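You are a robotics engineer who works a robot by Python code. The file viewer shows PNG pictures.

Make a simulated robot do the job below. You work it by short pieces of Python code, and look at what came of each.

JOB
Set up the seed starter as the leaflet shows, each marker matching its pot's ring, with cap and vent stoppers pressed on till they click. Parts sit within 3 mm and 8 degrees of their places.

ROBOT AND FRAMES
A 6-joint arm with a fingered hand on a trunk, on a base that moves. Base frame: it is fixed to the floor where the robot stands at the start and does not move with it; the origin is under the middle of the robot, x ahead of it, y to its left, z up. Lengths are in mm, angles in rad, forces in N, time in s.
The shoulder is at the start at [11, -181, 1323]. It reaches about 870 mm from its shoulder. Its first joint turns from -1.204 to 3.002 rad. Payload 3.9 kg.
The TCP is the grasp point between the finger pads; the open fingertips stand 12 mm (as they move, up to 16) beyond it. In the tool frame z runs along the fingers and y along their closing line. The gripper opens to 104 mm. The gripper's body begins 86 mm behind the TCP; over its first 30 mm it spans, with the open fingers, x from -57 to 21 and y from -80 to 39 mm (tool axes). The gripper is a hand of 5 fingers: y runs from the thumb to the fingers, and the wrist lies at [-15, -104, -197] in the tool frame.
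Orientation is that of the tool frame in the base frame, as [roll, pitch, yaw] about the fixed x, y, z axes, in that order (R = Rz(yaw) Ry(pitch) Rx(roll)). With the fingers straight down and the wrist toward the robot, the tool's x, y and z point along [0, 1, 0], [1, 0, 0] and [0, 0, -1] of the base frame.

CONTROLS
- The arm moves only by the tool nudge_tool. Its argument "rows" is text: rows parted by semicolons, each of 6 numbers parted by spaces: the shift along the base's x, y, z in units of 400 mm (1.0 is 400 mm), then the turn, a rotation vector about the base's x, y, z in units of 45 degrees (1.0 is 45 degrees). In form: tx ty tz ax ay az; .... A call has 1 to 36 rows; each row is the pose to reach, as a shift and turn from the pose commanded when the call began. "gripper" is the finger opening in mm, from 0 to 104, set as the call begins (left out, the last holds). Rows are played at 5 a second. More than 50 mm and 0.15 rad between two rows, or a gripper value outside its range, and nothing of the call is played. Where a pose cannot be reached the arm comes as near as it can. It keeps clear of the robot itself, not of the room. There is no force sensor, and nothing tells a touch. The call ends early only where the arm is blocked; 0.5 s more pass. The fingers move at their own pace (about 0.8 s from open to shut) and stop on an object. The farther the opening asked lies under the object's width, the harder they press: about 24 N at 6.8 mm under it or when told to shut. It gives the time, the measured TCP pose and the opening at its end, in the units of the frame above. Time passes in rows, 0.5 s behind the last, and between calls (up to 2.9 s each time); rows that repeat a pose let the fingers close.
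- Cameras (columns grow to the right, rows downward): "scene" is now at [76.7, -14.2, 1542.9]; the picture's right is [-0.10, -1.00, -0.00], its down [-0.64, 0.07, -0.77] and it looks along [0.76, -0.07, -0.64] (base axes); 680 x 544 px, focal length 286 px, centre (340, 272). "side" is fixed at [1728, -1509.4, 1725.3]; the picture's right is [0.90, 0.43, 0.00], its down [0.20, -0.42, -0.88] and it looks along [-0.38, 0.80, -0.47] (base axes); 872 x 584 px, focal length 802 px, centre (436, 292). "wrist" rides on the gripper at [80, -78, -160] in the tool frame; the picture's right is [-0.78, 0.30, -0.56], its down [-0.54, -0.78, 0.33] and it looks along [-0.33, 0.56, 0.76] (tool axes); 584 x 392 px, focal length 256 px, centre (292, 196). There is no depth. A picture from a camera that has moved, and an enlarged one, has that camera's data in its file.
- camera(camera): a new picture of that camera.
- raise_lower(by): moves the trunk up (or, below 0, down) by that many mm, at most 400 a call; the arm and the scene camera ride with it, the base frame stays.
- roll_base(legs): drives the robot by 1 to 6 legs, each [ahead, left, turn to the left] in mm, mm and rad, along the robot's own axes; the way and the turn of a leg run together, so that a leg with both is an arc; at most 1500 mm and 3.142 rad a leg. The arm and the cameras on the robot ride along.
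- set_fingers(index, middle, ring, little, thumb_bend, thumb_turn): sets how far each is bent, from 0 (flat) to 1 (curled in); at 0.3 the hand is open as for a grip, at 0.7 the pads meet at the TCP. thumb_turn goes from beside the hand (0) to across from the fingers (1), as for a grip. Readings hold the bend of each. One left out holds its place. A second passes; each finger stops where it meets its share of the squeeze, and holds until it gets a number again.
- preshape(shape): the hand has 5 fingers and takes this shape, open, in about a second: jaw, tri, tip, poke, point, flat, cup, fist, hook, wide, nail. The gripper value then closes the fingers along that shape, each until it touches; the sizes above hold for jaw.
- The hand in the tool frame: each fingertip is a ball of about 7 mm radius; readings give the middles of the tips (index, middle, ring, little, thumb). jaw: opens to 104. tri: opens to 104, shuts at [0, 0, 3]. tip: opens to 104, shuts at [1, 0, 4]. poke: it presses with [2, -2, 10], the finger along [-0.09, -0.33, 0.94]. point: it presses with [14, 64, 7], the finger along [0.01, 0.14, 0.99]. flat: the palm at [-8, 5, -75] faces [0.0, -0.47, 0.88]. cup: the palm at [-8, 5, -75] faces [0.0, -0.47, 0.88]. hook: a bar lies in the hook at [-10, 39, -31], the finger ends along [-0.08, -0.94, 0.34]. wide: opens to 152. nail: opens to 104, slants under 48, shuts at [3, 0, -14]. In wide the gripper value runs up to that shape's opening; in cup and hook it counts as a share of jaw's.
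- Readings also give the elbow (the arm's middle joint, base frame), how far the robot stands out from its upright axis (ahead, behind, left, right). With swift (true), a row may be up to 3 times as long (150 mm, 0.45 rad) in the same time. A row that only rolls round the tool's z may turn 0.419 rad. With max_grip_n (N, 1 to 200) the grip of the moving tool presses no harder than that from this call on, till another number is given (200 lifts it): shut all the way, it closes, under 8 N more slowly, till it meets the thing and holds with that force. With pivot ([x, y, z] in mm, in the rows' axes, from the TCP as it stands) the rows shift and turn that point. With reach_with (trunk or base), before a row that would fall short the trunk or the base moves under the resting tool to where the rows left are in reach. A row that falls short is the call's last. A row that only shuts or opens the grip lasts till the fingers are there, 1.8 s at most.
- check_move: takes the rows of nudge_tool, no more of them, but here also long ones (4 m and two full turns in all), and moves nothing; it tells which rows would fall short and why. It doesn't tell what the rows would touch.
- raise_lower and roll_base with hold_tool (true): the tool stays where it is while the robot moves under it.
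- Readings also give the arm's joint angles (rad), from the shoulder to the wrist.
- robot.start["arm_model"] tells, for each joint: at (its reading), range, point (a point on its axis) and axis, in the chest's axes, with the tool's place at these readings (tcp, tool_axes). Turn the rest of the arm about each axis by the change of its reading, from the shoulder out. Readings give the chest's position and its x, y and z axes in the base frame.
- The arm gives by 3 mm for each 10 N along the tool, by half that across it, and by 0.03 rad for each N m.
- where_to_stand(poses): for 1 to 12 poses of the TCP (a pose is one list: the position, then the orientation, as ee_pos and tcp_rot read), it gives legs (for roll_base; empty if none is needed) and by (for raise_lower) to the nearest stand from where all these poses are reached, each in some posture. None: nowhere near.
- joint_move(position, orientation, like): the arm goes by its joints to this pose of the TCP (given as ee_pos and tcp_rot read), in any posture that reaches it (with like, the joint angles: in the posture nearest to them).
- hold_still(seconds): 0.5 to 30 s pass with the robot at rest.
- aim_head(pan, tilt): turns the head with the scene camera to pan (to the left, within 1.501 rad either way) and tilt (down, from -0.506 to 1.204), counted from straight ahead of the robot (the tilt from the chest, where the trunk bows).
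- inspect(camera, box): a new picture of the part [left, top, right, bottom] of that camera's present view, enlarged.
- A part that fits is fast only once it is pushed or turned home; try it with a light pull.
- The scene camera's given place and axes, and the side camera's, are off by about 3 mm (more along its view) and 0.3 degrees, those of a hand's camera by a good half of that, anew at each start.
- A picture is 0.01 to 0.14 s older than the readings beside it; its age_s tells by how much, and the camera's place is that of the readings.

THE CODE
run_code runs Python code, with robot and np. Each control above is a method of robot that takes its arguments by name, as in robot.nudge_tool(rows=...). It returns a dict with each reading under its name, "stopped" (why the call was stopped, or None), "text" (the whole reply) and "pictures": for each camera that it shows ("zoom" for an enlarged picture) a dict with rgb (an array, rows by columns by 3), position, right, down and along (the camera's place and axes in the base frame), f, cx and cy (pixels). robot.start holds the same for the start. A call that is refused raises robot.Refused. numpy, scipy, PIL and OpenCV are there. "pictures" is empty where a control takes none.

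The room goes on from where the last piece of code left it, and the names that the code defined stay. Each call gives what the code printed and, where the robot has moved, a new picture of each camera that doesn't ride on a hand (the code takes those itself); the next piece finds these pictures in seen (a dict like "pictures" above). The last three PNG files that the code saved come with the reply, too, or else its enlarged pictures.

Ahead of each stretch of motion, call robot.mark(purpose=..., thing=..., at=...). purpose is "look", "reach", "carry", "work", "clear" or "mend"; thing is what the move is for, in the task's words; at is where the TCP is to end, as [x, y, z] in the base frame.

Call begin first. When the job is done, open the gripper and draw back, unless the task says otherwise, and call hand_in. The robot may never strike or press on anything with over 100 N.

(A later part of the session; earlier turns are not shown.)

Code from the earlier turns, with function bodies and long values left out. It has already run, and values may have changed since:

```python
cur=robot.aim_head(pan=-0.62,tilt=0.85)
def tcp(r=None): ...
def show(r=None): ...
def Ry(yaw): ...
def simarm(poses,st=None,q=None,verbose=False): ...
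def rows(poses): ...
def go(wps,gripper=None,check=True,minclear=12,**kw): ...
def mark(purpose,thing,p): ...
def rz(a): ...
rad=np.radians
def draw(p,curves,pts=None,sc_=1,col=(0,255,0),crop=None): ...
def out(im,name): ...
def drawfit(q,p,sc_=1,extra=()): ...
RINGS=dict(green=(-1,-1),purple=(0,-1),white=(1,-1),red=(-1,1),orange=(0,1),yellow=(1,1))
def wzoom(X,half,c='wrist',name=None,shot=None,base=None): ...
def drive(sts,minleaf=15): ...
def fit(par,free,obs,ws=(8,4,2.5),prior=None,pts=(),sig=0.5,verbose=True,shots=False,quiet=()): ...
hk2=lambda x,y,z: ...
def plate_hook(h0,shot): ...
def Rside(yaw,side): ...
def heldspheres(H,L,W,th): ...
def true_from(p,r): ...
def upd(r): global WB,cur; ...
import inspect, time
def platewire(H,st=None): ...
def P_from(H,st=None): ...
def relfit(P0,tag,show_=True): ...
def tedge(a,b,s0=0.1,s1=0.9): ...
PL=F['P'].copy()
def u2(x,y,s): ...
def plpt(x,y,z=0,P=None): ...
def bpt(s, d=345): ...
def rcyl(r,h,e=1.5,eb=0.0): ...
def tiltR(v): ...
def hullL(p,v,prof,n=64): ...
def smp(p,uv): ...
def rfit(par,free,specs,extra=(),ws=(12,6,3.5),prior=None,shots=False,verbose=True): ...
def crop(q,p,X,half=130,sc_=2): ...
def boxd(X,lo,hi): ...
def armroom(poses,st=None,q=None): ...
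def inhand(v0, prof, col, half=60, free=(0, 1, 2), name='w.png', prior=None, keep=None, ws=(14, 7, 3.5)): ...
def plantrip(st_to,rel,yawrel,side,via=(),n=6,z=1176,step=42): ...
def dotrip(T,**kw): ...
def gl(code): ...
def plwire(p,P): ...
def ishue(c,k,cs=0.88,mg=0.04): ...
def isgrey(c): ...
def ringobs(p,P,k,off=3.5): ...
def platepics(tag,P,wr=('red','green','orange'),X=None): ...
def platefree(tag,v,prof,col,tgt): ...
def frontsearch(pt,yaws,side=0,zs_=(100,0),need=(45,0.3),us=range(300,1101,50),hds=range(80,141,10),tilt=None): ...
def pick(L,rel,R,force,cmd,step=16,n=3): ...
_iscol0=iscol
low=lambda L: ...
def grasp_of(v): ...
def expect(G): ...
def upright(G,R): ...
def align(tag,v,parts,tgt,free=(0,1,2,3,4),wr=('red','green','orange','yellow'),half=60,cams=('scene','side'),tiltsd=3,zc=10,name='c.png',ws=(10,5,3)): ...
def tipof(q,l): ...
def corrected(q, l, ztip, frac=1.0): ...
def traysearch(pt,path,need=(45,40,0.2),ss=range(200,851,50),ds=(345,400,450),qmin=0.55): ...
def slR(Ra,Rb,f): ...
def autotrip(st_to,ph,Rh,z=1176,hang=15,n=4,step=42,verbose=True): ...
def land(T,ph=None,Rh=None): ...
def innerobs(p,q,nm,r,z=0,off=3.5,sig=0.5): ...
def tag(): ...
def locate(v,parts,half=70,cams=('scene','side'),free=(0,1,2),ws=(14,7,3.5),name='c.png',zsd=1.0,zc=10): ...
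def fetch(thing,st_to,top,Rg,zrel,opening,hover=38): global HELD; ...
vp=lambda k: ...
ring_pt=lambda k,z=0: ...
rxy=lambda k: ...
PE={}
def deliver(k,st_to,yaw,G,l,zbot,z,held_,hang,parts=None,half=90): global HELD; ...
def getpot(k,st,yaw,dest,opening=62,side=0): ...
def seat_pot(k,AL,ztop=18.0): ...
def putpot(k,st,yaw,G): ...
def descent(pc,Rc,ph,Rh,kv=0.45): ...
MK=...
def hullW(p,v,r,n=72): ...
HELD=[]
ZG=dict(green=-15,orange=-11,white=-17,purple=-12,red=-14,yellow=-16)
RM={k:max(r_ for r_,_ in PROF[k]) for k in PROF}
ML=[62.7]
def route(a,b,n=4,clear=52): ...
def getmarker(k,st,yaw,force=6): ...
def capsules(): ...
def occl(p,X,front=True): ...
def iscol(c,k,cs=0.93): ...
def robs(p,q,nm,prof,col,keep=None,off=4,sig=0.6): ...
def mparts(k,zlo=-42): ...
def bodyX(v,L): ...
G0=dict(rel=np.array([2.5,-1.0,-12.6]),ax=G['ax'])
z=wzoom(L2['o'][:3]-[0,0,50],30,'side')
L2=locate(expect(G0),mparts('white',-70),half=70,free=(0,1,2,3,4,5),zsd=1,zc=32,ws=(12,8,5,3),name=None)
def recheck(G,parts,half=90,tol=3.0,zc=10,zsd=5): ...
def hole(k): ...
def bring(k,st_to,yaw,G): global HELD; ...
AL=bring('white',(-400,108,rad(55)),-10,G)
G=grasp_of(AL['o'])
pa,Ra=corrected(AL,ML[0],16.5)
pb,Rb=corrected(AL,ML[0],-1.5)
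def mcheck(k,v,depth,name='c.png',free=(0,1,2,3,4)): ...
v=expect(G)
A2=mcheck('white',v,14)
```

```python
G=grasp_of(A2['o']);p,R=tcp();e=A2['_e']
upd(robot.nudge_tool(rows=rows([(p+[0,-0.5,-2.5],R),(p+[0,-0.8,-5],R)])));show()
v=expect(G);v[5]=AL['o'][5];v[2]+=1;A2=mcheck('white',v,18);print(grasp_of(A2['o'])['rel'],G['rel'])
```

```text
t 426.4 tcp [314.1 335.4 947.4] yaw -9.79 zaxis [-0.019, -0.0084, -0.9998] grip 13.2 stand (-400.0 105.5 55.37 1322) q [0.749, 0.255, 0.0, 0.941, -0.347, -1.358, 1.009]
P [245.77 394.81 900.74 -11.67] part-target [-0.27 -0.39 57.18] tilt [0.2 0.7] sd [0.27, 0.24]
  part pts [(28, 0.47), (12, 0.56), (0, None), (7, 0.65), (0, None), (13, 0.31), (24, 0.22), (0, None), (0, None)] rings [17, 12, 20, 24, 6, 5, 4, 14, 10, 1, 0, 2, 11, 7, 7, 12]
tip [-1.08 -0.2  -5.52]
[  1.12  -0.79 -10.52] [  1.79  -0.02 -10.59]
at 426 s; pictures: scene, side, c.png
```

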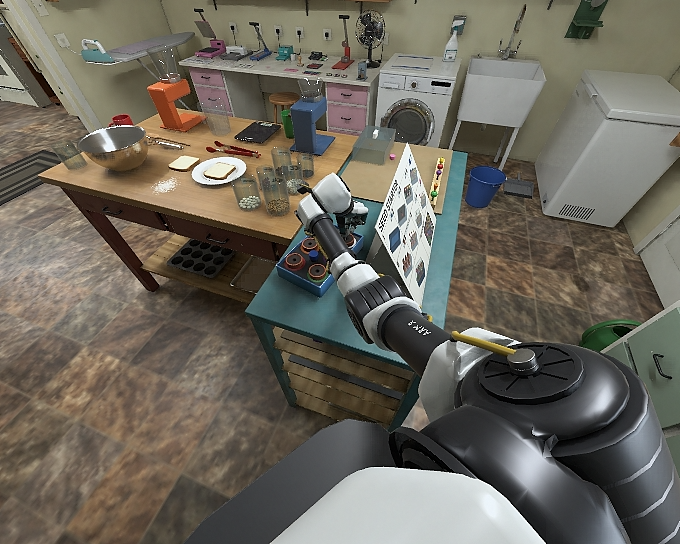

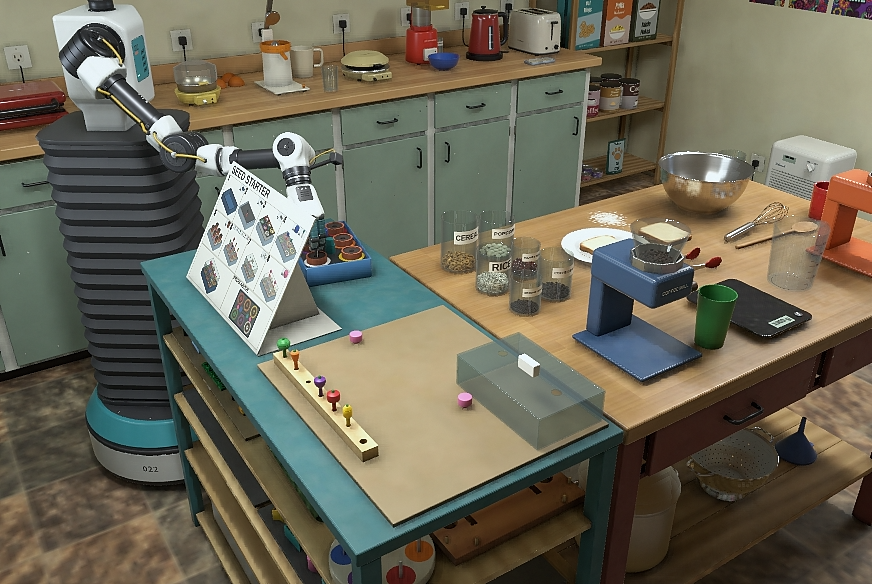

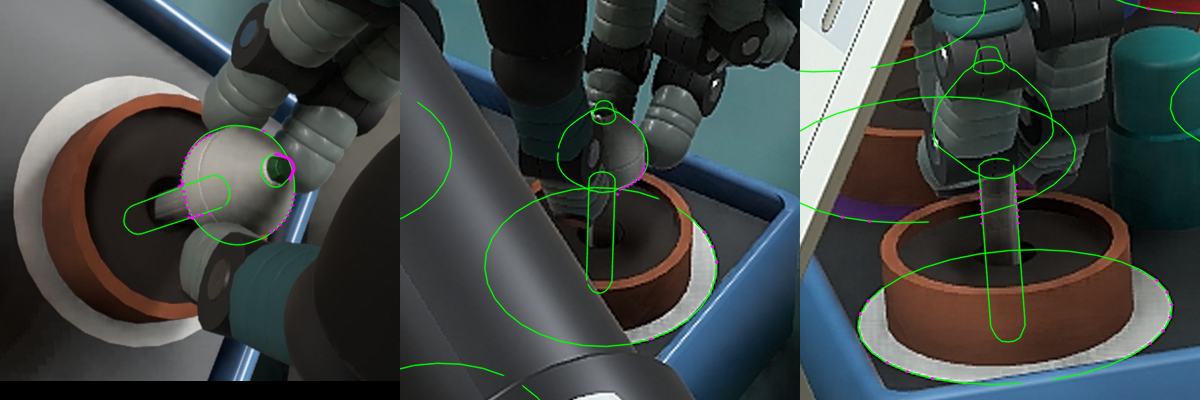

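```python
G=grasp_of(A2['o']);p,R=tcp()
upd(robot.nudge_tool(rows=rows([(p+[0.2,0.1,-2.5],R),(p+[0.3,0.2,-5],R)])));show()
v=expect(G);v[5]=AL['o'][5];v[2]+=1;A2=mcheck('white',v,22);print(grasp_of(A2['o'])['rel'],G['rel'])
```

```text
t 427.1 tcp [315.1 334.6 942.9] yaw -9.80 zaxis [-0.0164, -0.0078, -0.9998] grip 13.4 stand (-400.0 105.5 55.37 1322) q [0.75, 0.253, 0.0, 0.925, -0.351, -1.342, 1.016]
P [245.53 394.56 900.53 -11.66] part-target [ 0.55  0.07 54.14] tilt [0.4 2. ] sd [0.3, 0.39]
  part pts [(29, 0.54), (10, 0.45), (0, None), (1, 1.25), (0, None), (7, 0.41), (22, 0.34), (1, 0.15), (0, None)] rings [17, 10, 23, 24, 6, 4, 4, 14, 9, 2, 0, 2, 10, 7, 7, 12]
tip [-1.68  0.55 -8.52]
[  2.09  -1.35 -11.77] [  1.12  -0.79 -10.52]
at 427 s; pictures: scene, side, c.png
```

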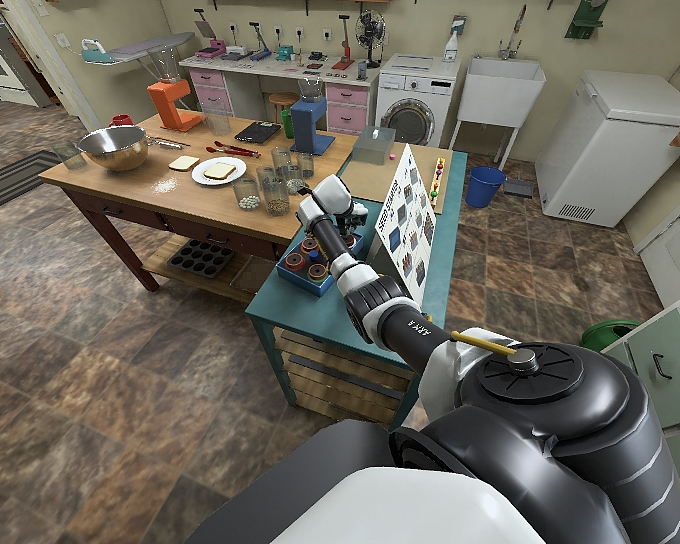

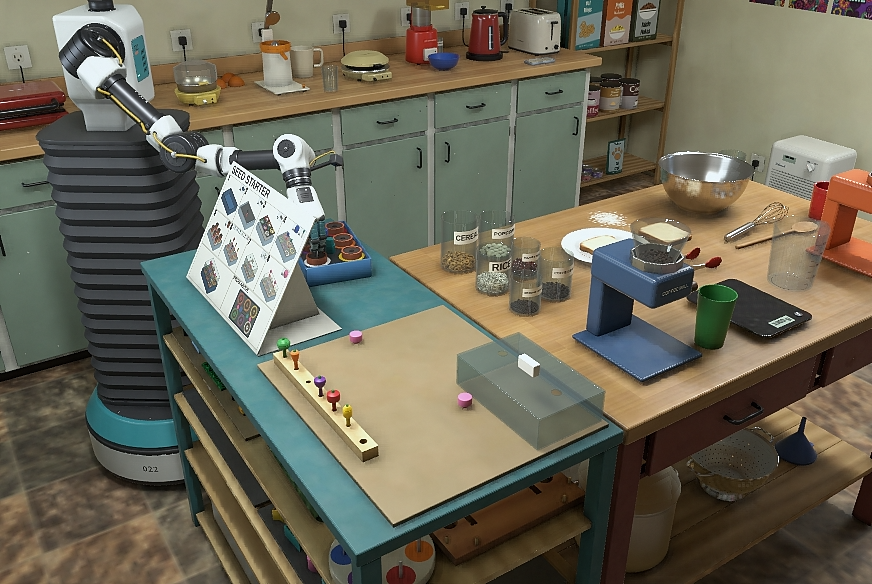

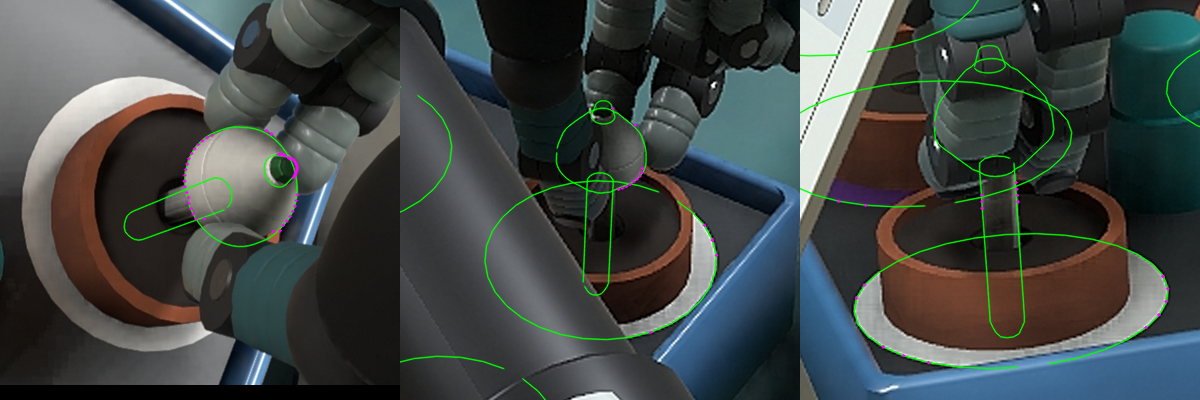

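```python
def letgo(k,v,depth=20):
    p,R=tcp();mark('clear',k+' marker',p+[0,0,45])
    upd(robot.nudge_tool(rows=rows([(p+[0,0,z_],R) for z_ in (0,0,8,25,45)]),gripper=round(2*RM[k]+16)));show()
    v=np.array(v);v[3:5]=0;A=mcheck(k,v,depth);ME[k]=np.r_[A['_e'],A['o'][3:5]];PL[:4]=A['P'][:4];return A
ME={}
A3=letgo('white',A2['o'])
```

```text
t 429.5 tcp [314.8 334.8 986.1] yaw -9.90 zaxis [-0.0169, -0.0067, -0.9998] grip 38.0 stand (-400.0 105.5 55.37 1323) q [0.778, 0.265, 0.0, 1.019, -0.335, -1.454, 0.962]
P [245.78 394.56 900.61 -11.71] part-target [-0.64  0.09 54.49] tilt [0.1 0.1] sd [0.31, 0.61]
  part pts [(55, 0.63), (32, 0.32), (44, 0.85), (0, None), (0, None), (11, 0.26), (0, None), (27, 0.2), (13, 0.39)] rings [22, 18, 18, 28, 10, 4, 3, 15, 14, 5, 0, 8, 11, 6, 7, 12]
tip [-0.78  0.19 -8.21]
at 429 s; pictures: scene, side, c.png
```

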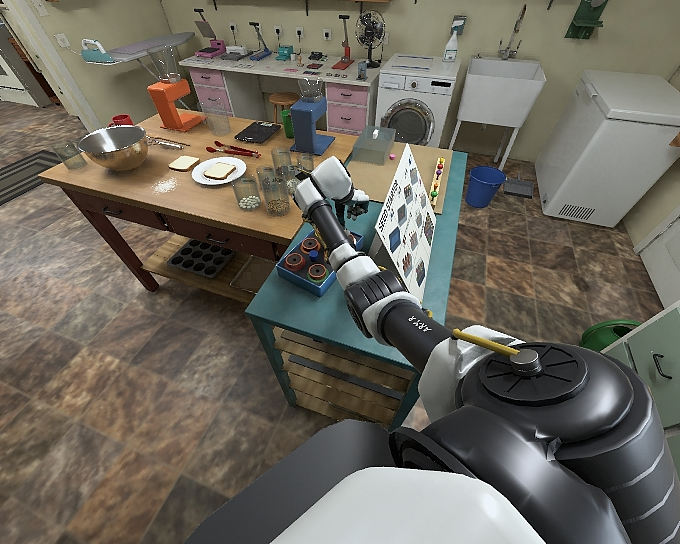

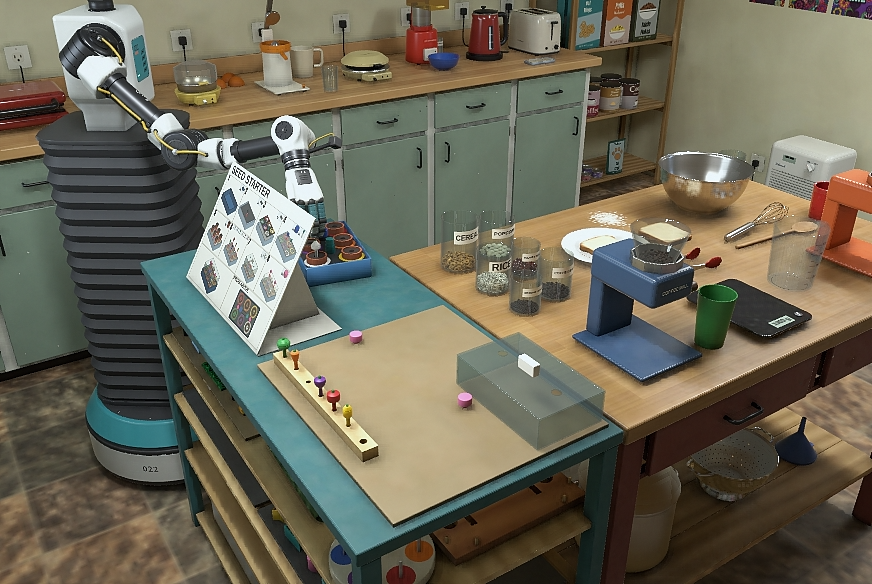

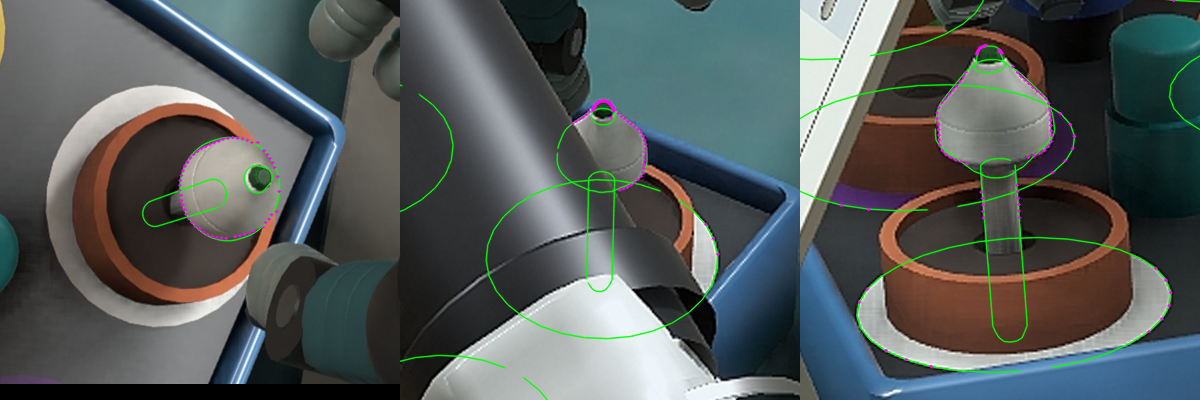

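```python
def getmarker(k,st,yaw,force=6):
    Rg=Ry(yaw);v=MK[k];rel=np.array([2.2,0.0,3.2+ZG[k]])
    fetch(k+' marker',st,v[:3]-Rg[:,0]*2.2,Rg,rel[2],round(2*RM[k]+17),hover=40)
    L=locate(v,mparts(k,-38),half=55,name=None,zc=16,zsd=0.6);assert np.linalg.norm(L['o'][:3]-v[:3])<3.5 and L['_res'][0][0]>15
    pick(L,rel,Rg,force,2);assert 4<cur['grip_width']<2*RM[k]+1
    mark('carry',k+' marker',ring_pt(k,45));p,R=tcp();go([(p+[0,0,42],R)],step=15,slow_end=15)
    G=dict(rel=rel,ax=Rg.T@[0,0,1.])
    L2=locate(expect(G),mparts(k,-70),half=70,free=(0,1,2,3,4,5),zsd=1,zc=30,ws=(16,9,5,3),name='g.png');assert np.linalg.norm(L2['_G']['rel']-G['rel'])<4.5 and np.abs(L2['o'][3:5]).max()<9;return L2['_G']
G=getmarker('purple',(175,-345,rad(88)),62)
AL=bring('purple',(-312,-160,rad(86)),0,G)
```

```text
trip (0, 0.5, 0.45, 7, 10, [51.01, 78.31, 0.29], [51.0, 37.0, 186.0, 268.0], [65.61, 119.91, 0.3], 830) True
t 431.2 tcp [ 315.4  335.4 1177.9] yaw 9.29 zaxis [-0.011, -0.0113, -0.9999] grip 38.3 stand (-400.0 105.5 55.37 1323) q [1.018, 0.346, 0.0, 1.262, -0.15, -1.752, 0.487]
t 438.8 tcp [ 643.3  242.  1178.1] yaw 42.52 zaxis [-0.0037, -0.015, -0.9999] grip 38.3 stand (166.1 -340.1 88.14 1322) q [1.018, 0.347, 0.0, 1.264, -0.143, -1.752, 0.483]
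clear [ 51.  47. 186. 268.] None
t 441.3 tcp [805.2 113.  961.9] yaw 62.17 zaxis [0.0007, 0.0014, -1.0] grip 38.3 stand (166.0 -340.2 88.14 1323) q [0.246, 0.932, 0.0, 1.339, 0.712, -1.047, 0.309]
  part [804.05 114.1  931.02   0.     0.  ] hand corr [-0.2 -0.6 -0. ] in tool [ 1.58  1.02 30.85] [(35, 2.34), (38, 0.25), (23, 0.27), (0, None), (11, 0.39), (0, None), (22, 0.51), (17, 0.19), (23, 0.23)]
t 442.6 tcp [807.4 113.3 920.8] yaw 61.59 zaxis [-0.0006, 0.0004, -1.0] grip 38.3 stand (166.0 -340.2 88.14 1323) q [0.269, 0.855, 0.0, 1.234, 0.66, -0.979, 0.257]
t 444.6 tcp [807.1 113.4 921.1] yaw 61.61 zaxis [-0.0005, 0.001, -1.0] grip 8.1 stand (166.0 -340.2 88.14 1323) q [0.269, 0.855, 0.0, 1.236, 0.66, -0.979, 0.258]
   tips [[9.0, 9.8, 4.2], [-7.8, 8.6, 3.7], [0.6, -9.4, 1.6]] [0.68, 0.69, 0.98, 1.0, 0.67, 1.0]
t 445.8 tcp [806.7 113.5 964. ] yaw 61.61 zaxis [-0.0022, 0.0012, -1.0] grip 5.3 stand (166.0 -340.2 88.14 1323) q [0.257, 0.93, 0.0, 1.332, 0.707, -1.054, 0.312]
  part [803.64 117.81 974.07  -3.32  -2.57] hand corr [ 0.9 -0.7  0.4] in tool [ 5.84  2.52 -9.62] [(3, 0.28), (6, 0.3), (1, 0.04), (0, None), (30, 0.19), (15, 0.09), (0, None), (0, None), (0, None)]
Traceback (most recent call last):
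  File "code156", line 9, in <module>
    G=getmarker('purple',(175,-345,rad(88)),62)
  File "code156", line 8, in getmarker
    L2=locate(expect(G),mparts(k,-70),half=70,free=(0,1,2,3,4,5),zsd=1,zc=30,ws=(16,9,5,3),name='g.png');assert np.linalg.norm(L2['_G']['rel']-G['rel'])<4.5 and np.abs(L2['o'][3:5]).max()<9;return L2['_G']
                                                                                                                ^^^^^^^^^^^^^^^^^^^^^^^^^^^^^^^^^^^^^^^^^^^^^^^^^^^^^^^^^^^^^^^^^^^^^^^^^^^^^
AssertionError
at 446 s; pictures: scene, side, g.png
```

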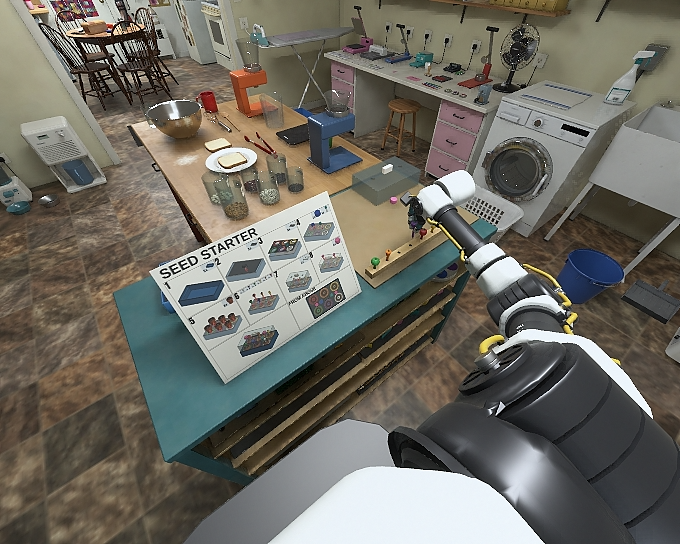

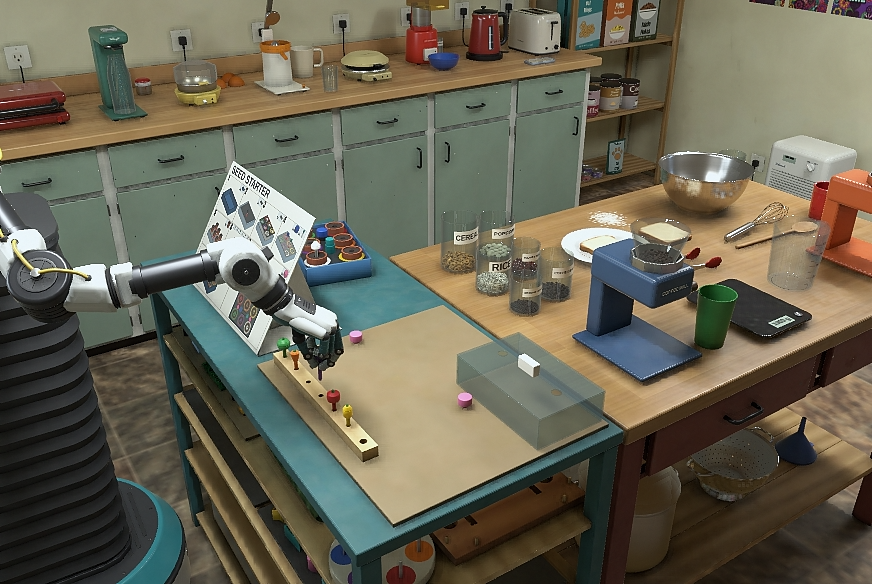

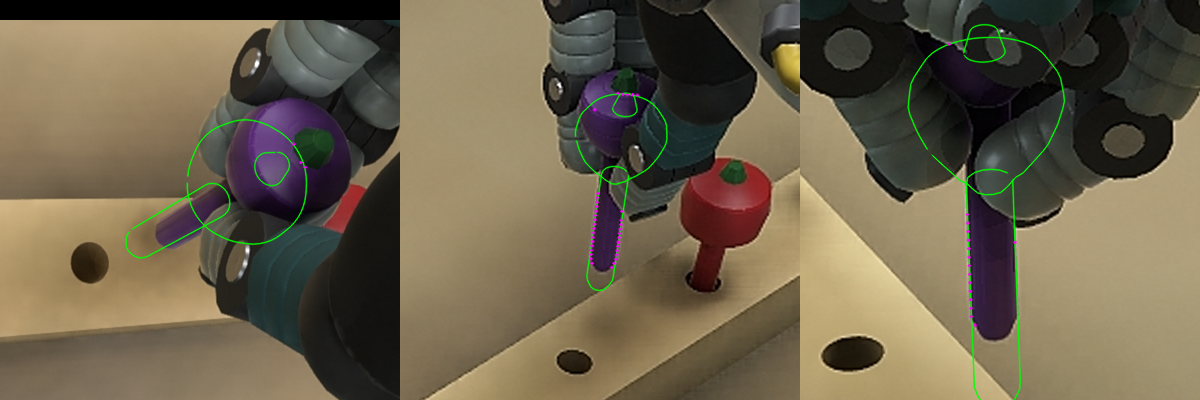

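```python
G=dict(rel=np.array([2.5,1.5,-21.]),ax=np.array([0,0.04,-1.]))
L2=locate(expect(G),mparts('purple',-70),half=70,free=(0,1,2,3,4,5),zsd=4,zc=30,ws=(22,14,9,5,3),name='g.png');G=L2['_G'];print(cur['fingertips'],L2['o'][5])
```

```text
part [801.94 117.42 986.66  -2.37  -5.43] hand corr [-0.6 -1.6 -0.7] in tool [  6.3    2.86 -23.36] [(21, 0.83), (18, 0.56), (0, None), (1, 0.52), (28, 0.21), (20, 0.48), (23, 0.24), (22, 0.46), (0, None)]
[[9.0, 9.8, 4.2], [-8.8, 6.8, 2.4], [-25.4, -6.4, -61.6], [-36.5, -7.5, -66.5], [-0.5, -8.4, 2.5]] 0.10253829580324465
at 446 s; pictures: g.png
```

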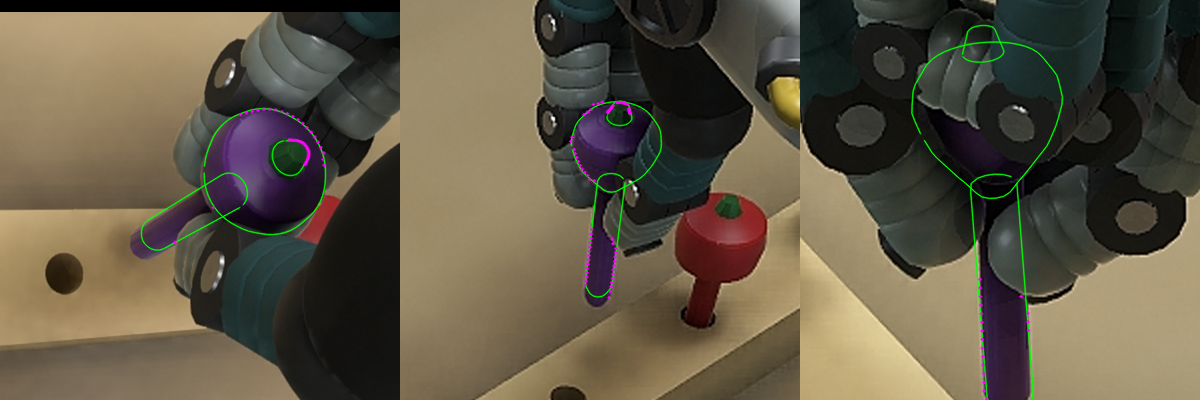

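```python
def iscol(c,k,cs=0.93):
    if k in('stem','white'):
        ch=(c+4)/(c+4).sum(1,keepdims=True)-1/3;return (np.linalg.norm(ch,axis=1)<0.06)&(c.mean(1)>38)
    if k in('purple','green'):return ishue(c,k,0.72,0.05)
    if k=='red':return ishue(c,k,0.93,0.16)
    if k=='yellow':return ishue(c,k,0.93,0.17)
    if k=='orange':return ishue(c,k,0.93,0.2)
    return _iscol0(c,k,cs)
G=dict(rel=np.array([4.5,3.5,-21.5]),ax=np.array([0.04,0.06,-1.]));G['ax']/=np.linalg.norm(G['ax'])
L2=locate(expect(G),mparts('purple',-70),half=70,free=(0,1,2,3,4,5),zsd=3,zc=30,ws=(18,12,8,5,3),name='g.png');G=L2['_G'];print(L2['o'][5],G)
```

```text
part [802.96 118.77 986.22  -4.15  -2.66] hand corr [-0.  -0.4 -0.7] in tool [  6.     3.26 -22.92] [(41, 1.51), (24, 0.89), (0, None), (14, 0.14), (40, 0.21), (35, 0.18), (27, 0.52), (32, 0.45), (0, None)]
0.27411165860162073 {'rel': array([  6.  ,   3.26, -22.92]), 'ax': array([ 0.08,  0.04, -1.  ])}
at 446 s; pictures: g.png
```

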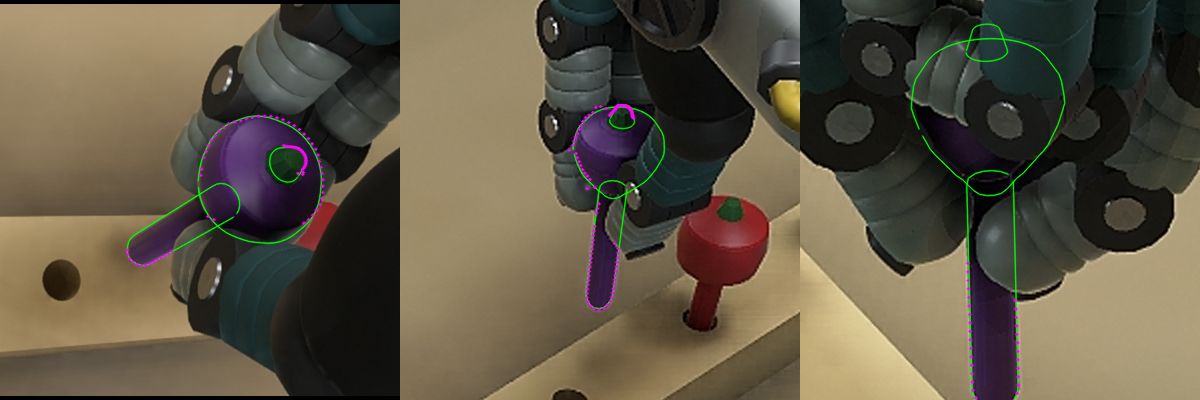

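```python
AL=bring('purple',(-312,-160,rad(86)),0,G)
```

```text
trip (0.5, 0.5, 0.45, 9, 9, [157.19, 143.37, 0.21], [51.0, 28.0, 192.0, 354.0], [57.89, 71.55, 0.22], 540) True
t 448.0 tcp [ 751.7  153.1 1205.7] yaw 32.23 zaxis [0.0011, 0.0406, -0.9992] grip 3.0 stand (166.0 -340.2 88.14 1322) q [0.89, 0.686, 0.0, 1.456, 0.112, -1.838, 0.62]
  in hand [  7.4   2.5 -24.2] was [  6.    3.3 -22.9] axis change 2.7 [36, 24, 27]
t 452.8 tcp [ 287.   310.8 1204.5] yaw 30.13 zaxis [0.0068, 0.0424, -0.9991] grip 2.9 stand (-312.3 -155.3 86.48 1323) q [0.885, 0.688, 0.0, 1.461, 0.11, -1.834, 0.623]
clear [ 51.  37. 192. 354.] None
  in hand [  7.7   3.2 -24.2] was [  6.    3.3 -22.9] axis change 3.1 [38, 28, 26]
t 455.1 tcp [234.3 349.8 962.6] yaw 0.03 zaxis [0.0351, 0.1301, -0.9909] grip 2.9 stand (-312.2 -155.5 86.48 1323) q [0.611, 0.361, 0.0, 1.145, -0.339, -1.492, 1.356]
P [246.04 394.57 900.83 -11.68] part-target [-2.06 -1.31 86.8 ] tilt [ 0.4 -0.6] sd [0.09, 0.12, 0.05]
  part pts [(34, 0.52), (18, 1.11), (0, None), (28, 0.49), (30, 0.37), (12, 0.38), (25, 0.73), (1, 0.08), (0, None)] rings [22, 19, 11, 26, 23, 21, 8, 5, 7, 4, 5, 0, 5, 8, 12, 6, 8, 12]
tip [-1.41 -0.86 24.11]
at 455 s; pictures: scene, side, h.png, c.png
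```

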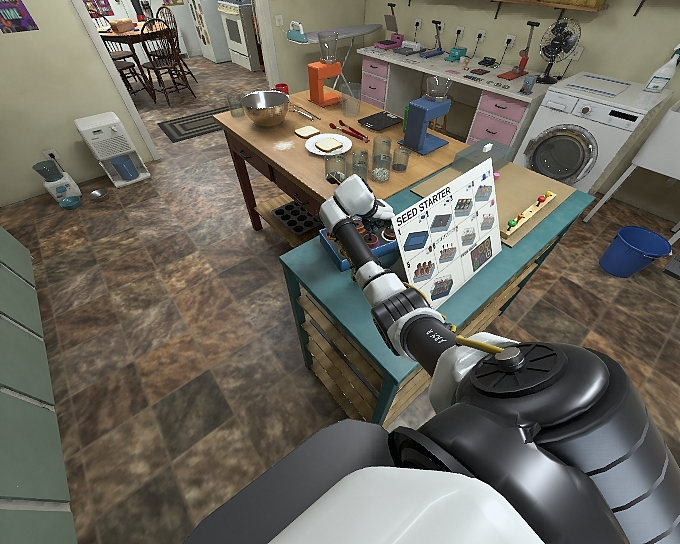

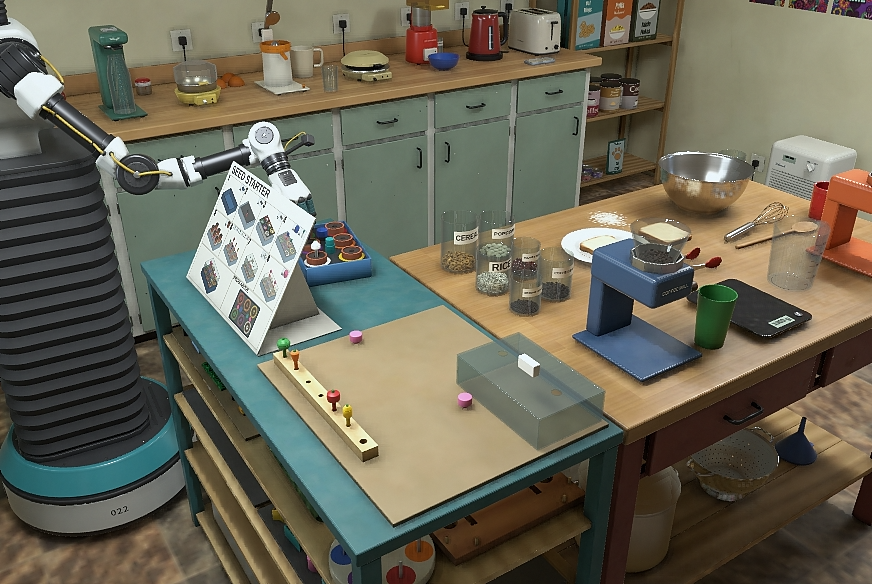

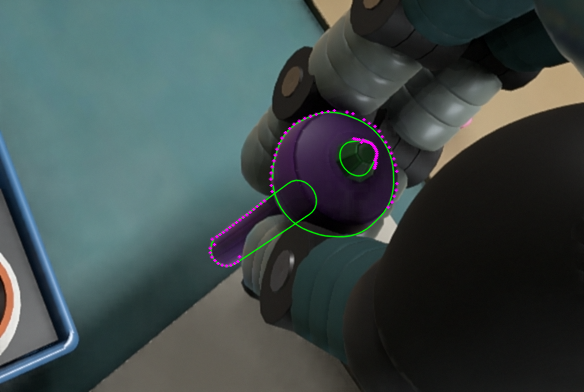

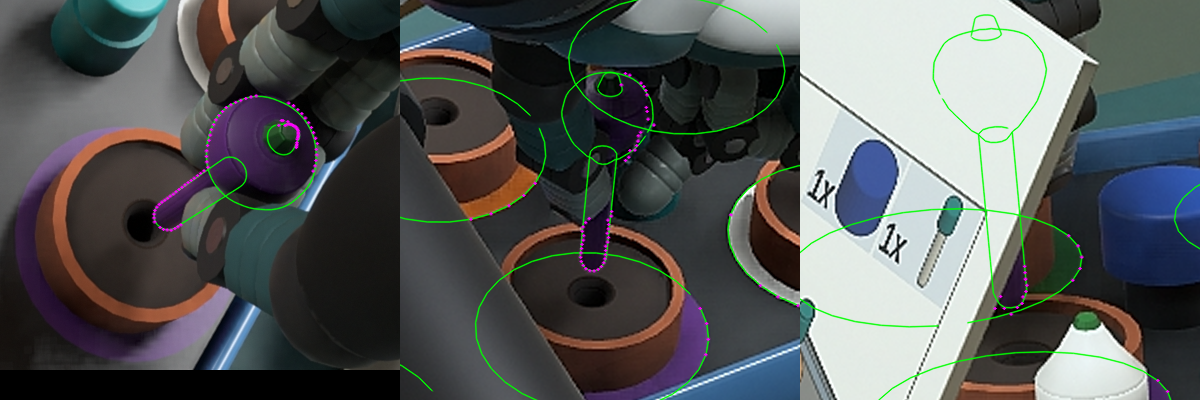

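```python
def insert(k,AL,ztip=-7.2):
    e=tipof(AL,ML[0]);assert np.hypot(e[0],e[1])<6 and 16<e[2]<30 and np.abs(AL['o'][3:5]).max()<5,e
    G=grasp_of(AL['o']);pa,Ra=corrected(AL,ML[0],16.5);pb,Rb=corrected(AL,ML[0],ztip);p0,R0=tcp();D=pa[2]-pb[2]
    P_=([(pa+[0,0,3],Ra)] if e[2]>21 else [])+[(pa-[0,0,z_],Ra) for z_ in(0,3,8,D-9,D-3.5,D)]
    assert simarm(P_)[0][0]>20;upd(robot.nudge_tool(rows=rows(P_)));show()
    v=expect(G);v[5]=AL['o'][5];A2=mcheck(k,v,20,name='h.png');e=A2['_e'];assert abs(e[2]-ML[0]-ztip)<3.2 and np.hypot(e[0],e[1])<3.5,e
    v=A2['o'].copy();v[2]=A2['P'][2]+54.7;return letgo(k,v)
A3=insert('purple',AL,-6.0)
```

```text
t 456.8 tcp [236.1 351.7 932.9] yaw 0.07 zaxis [0.0298, 0.1231, -0.9919] grip 2.9 stand (-312.2 -155.5 86.48 1323) q [0.609, 0.349, 0.0, 1.056, -0.349, -1.417, 1.388]
P [246.21 394.72 900.49 -11.67] part-target [-1.25  0.85 59.02] tilt [-1.8 -2.2] sd [0.43, 0.4]
  part pts [(36, 0.42), (22, 0.66), (0, None), (0, None), (0, None), (0, None), (23, 0.5), (0, None), (0, None)] rings [20, 19, 9, 24, 23, 19, 1, 9, 8, 2, 4, 0, 0, 8, 12, 6, 8, 12]
tip [ 1.13 -1.09 -3.6 ]
t 459.2 tcp [235.5 352.2 979.1] yaw -0.01 zaxis [0.0286, 0.122, -0.9921] grip 37.2 stand (-312.2 -155.5 86.48 1323) q [0.639, 0.368, 0.0, 1.152, -0.33, -1.527, 1.328]
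P [246.29 394.7  901.1  -11.7 ] part-target [-0.09  0.72 54.82] tilt [-0.2  0.1] sd [0.17, 0.23]
  part pts [(48, 1.06), (46, 0.62), (19, 0.38), (2, 1.37), (10, 0.41), (12, 0.86), (22, 0.43), (23, 0.26), (0, None)] rings [20, 19, 18, 25, 25, 21, 9, 4, 9, 12, 1, 9, 4, 8, 12, 6, 8, 12]
tip [-0.15  0.46 -7.88]
at 459 s; pictures: scene, side, h.png, c.png
```

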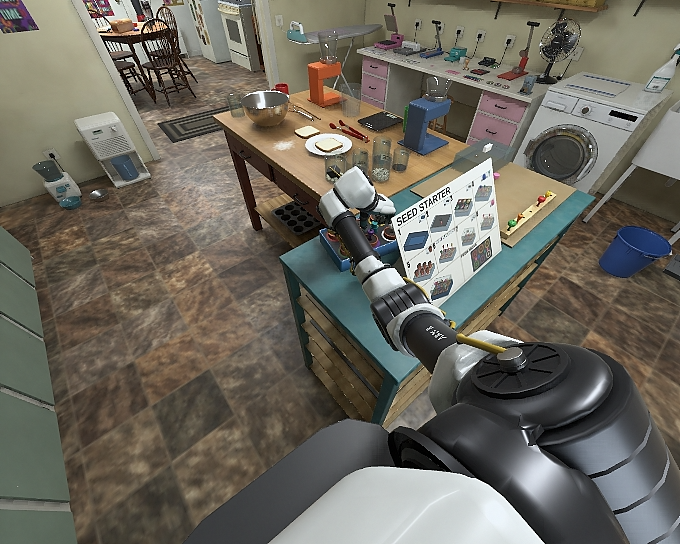

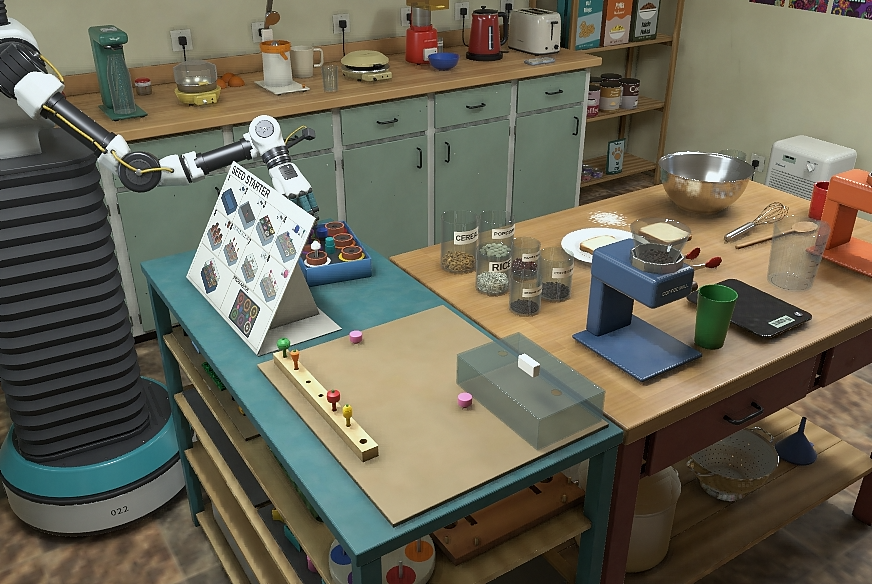

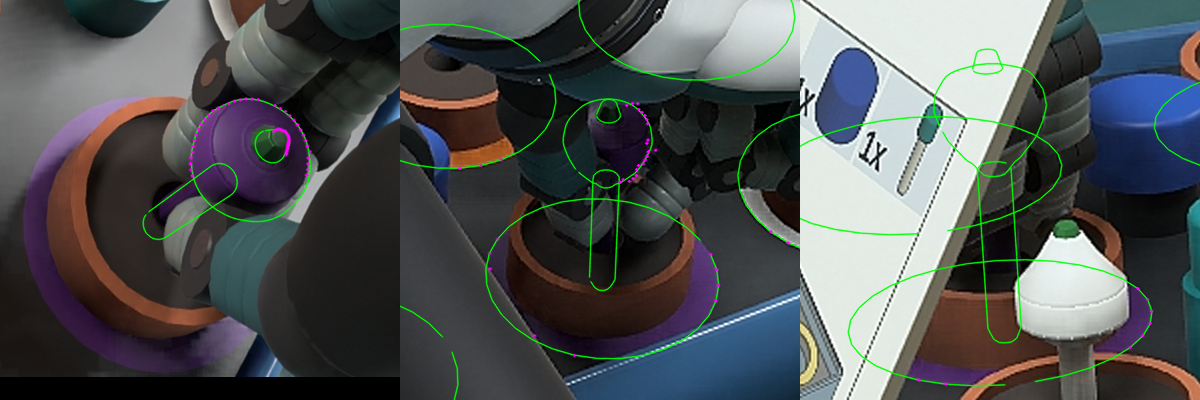

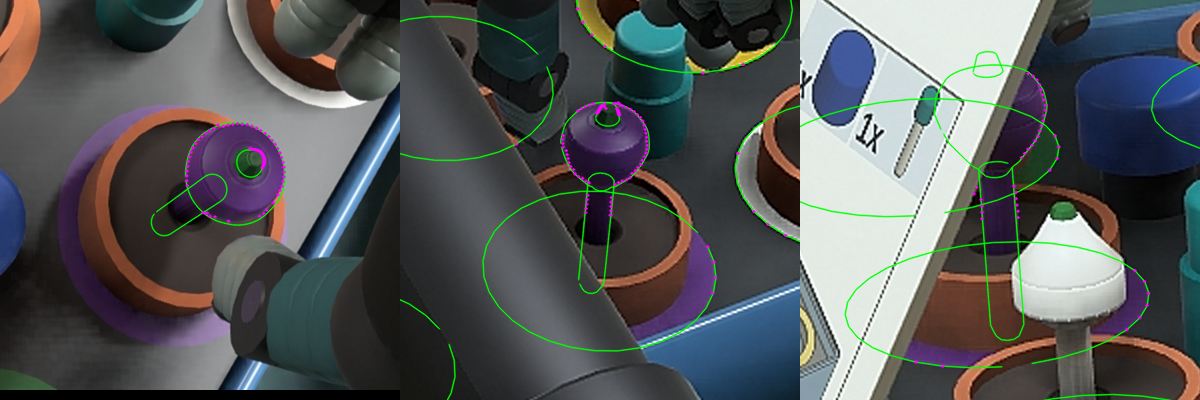

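```python
def getmarker(k,st,yaw,force=6):
    Rg=Ry(yaw);v=MK[k];rel=np.array([2.0,0.0,3.2+ZG[k]])
    fetch(k+' marker',st,v[:3]-Rg[:,0]*2.0,Rg,rel[2],round(2*RM[k]+17),hover=40)
    L=locate(v,mparts(k,-38),half=55,name=None,zc=16,zsd=0.6);assert np.linalg.norm(L['o'][:3]-v[:3])<3.5 and L['_res'][0][0]>15
    pick(L,rel,Rg,force,2);assert 2<cur['grip_width']<2*RM[k]+1
    mark('carry',k+' marker',ring_pt(k,45));p,R=tcp();go([(p+[0,0,42],R)],step=15,slow_end=15)
    G=dict(rel=rel,ax=Rg.T@[0,0,1.])
    L2=locate(expect(G),mparts(k,-70),half=70,free=(0,1,2,3,4,5),zsd=2,zc=30,ws=(18,12,8,5,3),name='g.png');assert np.linalg.norm(L2['_G']['rel']-G['rel'])<5 and np.abs(L2['o'][3:5]).max()<9 and L2['_res'][0][0]>15;return L2['_G']
G=getmarker('green',(10,-345,rad(90)),78)
AL=bring('green',(-235,-255,rad(93)),15,G)
```

```text
trip (0.5, 0.5, 0.45, 9, 9, [51.25, 77.35, 0.3], [51.0, 35.0, 191.0, 357.0], [63.17, 149.91, 0.36], 387) True
t 461.5 tcp [ 295.5  306.2 1175.5] yaw 37.13 zaxis [-0.0079, 0.0648, -0.9979] grip 41.7 stand (-312.2 -155.5 86.48 1322) q [0.735, 0.803, 0.0, 1.531, 0.328, -1.719, 0.639]
t 466.4 tcp [ 585.5  152.1 1175.2] yaw 40.65 zaxis [-0.0153, 0.064, -0.9978] grip 41.7 stand (2.1 -351.0 89.69 1322) q [0.731, 0.806, 0.0, 1.531, 0.333, -1.716, 0.644]
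clear [ 51.  43. 191. 357.] None
t 468.8 tcp [649.5 112.9 959.8] yaw 77.98 zaxis [-0.0002, 0.0018, -1.0] grip 41.8 stand (2.0 -350.9 89.69 1322) q [0.309, 0.983, 0.0, 1.196, 0.993, -1.012, -0.126]
  part [648.46 111.68 930.91   0.     0.  ] hand corr [-1.  -1.1  0.7] in tool [-0.06 -0.17 29.54] [(58, 0.36), (59, 0.21), (57, 0.3), (0, None), (11, 0.21), (13, 0.15)]
t 470.2 tcp [648.8 112.5 919.3] yaw 78.04 zaxis [0.0016, 0.0011, -1.0] grip 41.8 stand (2.0 -350.9 89.69 1322) q [0.333, 0.913, 0.0, 1.091, 0.967, -0.953, -0.208]
t 472.2 tcp [648.9 113.1 919.1] yaw 78.04 zaxis [0.0016, 0.0011, -1.0] grip 17.1 stand (2.0 -350.9 89.69 1322) q [0.339, 0.909, 0.0, 1.086, 0.965, -0.953, -0.211]
   tips [[9.3, 12.8, 4.5], [-7.2, 12.7, 3.4], [0.2, -18.9, 3.7]] [0.65, 0.65, 0.99, 1.0, 0.61, 1.0]
t 473.5 tcp [649.  109.6 960.2] yaw 78.06 zaxis [0.0015, 0.0007, -1.0] grip 17.1 stand (2.0 -350.9 89.69 1322) q [0.3, 0.99, 0.0, 1.201, 1.0, -1.011, -0.122]
  part [647.51 108.89 973.41  -0.13   0.89] hand corr [ 0.3  0.4 -0.7] in tool [  1.56  -1.47 -13.92] [(43, 0.31), (42, 0.13), (33, 0.6), (39, 0.19), (50, 0.16), (50, 0.32)]
trip (0.25, 0.5, 0.45, 9, 10, [65.84, 151.07, 0.25], [55.0, 28.0, 187.0, 431.0], [47.71, 76.38, 0.24], 259) True
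t 476.4 tcp [ 595.1  145.6 1204.9] yaw 45.13 zaxis [0.0077, -0.0049, -1.0] grip 17.0 stand (2.0 -350.9 89.69 1322) q [0.857, 0.796, 0.0, 1.454, 0.312, -1.785, 0.463]
  in hand [  1.4  -1.2 -13.6] was [  1.6  -1.5 -13.9] axis change 0.2 [39, 39]
t 479.2 tcp [ 334.5  273.3 1204.7] yaw 48.02 zaxis [0.0063, -0.0037, -1.0] grip 17.0 stand (-230.1 -253.6 93.18 1322) q [0.862, 0.796, 0.0, 1.449, 0.307, -1.787, 0.464]
clear [ 55.  35. 187. 431.] None
  in hand [  1.4  -1.1 -13.4] was [  1.6  -1.5 -13.9] axis change 0.3 [36, 21]
t 481.9 tcp [159.5 369.1 974.1] yaw 15.07 zaxis [0.0185, -0.0188, -0.9997] grip 17.0 stand (-229.9 -253.7 93.18 1322) q [0.843, 0.154, 0.0, 0.857, -0.531, -1.504, 1.232]
P [246.08 394.72 900.69 -11.68] part-target [-1.54 -1.35 87.44] tilt [-0.2 -0.1] sd [0.12, 0.16, 0.05]
  part pts [(41, 0.44), (36, 0.36), (4, 0.35), (39, 0.44), (47, 0.52), (0, None)] rings [20, 10, 6, 23, 20, 17, 6, 14, 2, 12, 9, 5, 4, 8, 12, 6, 8, 12]
tip [-1.38 -1.58 24.74]
at 482 s; pictures: scene, side, g.png, h.png, c.png
```

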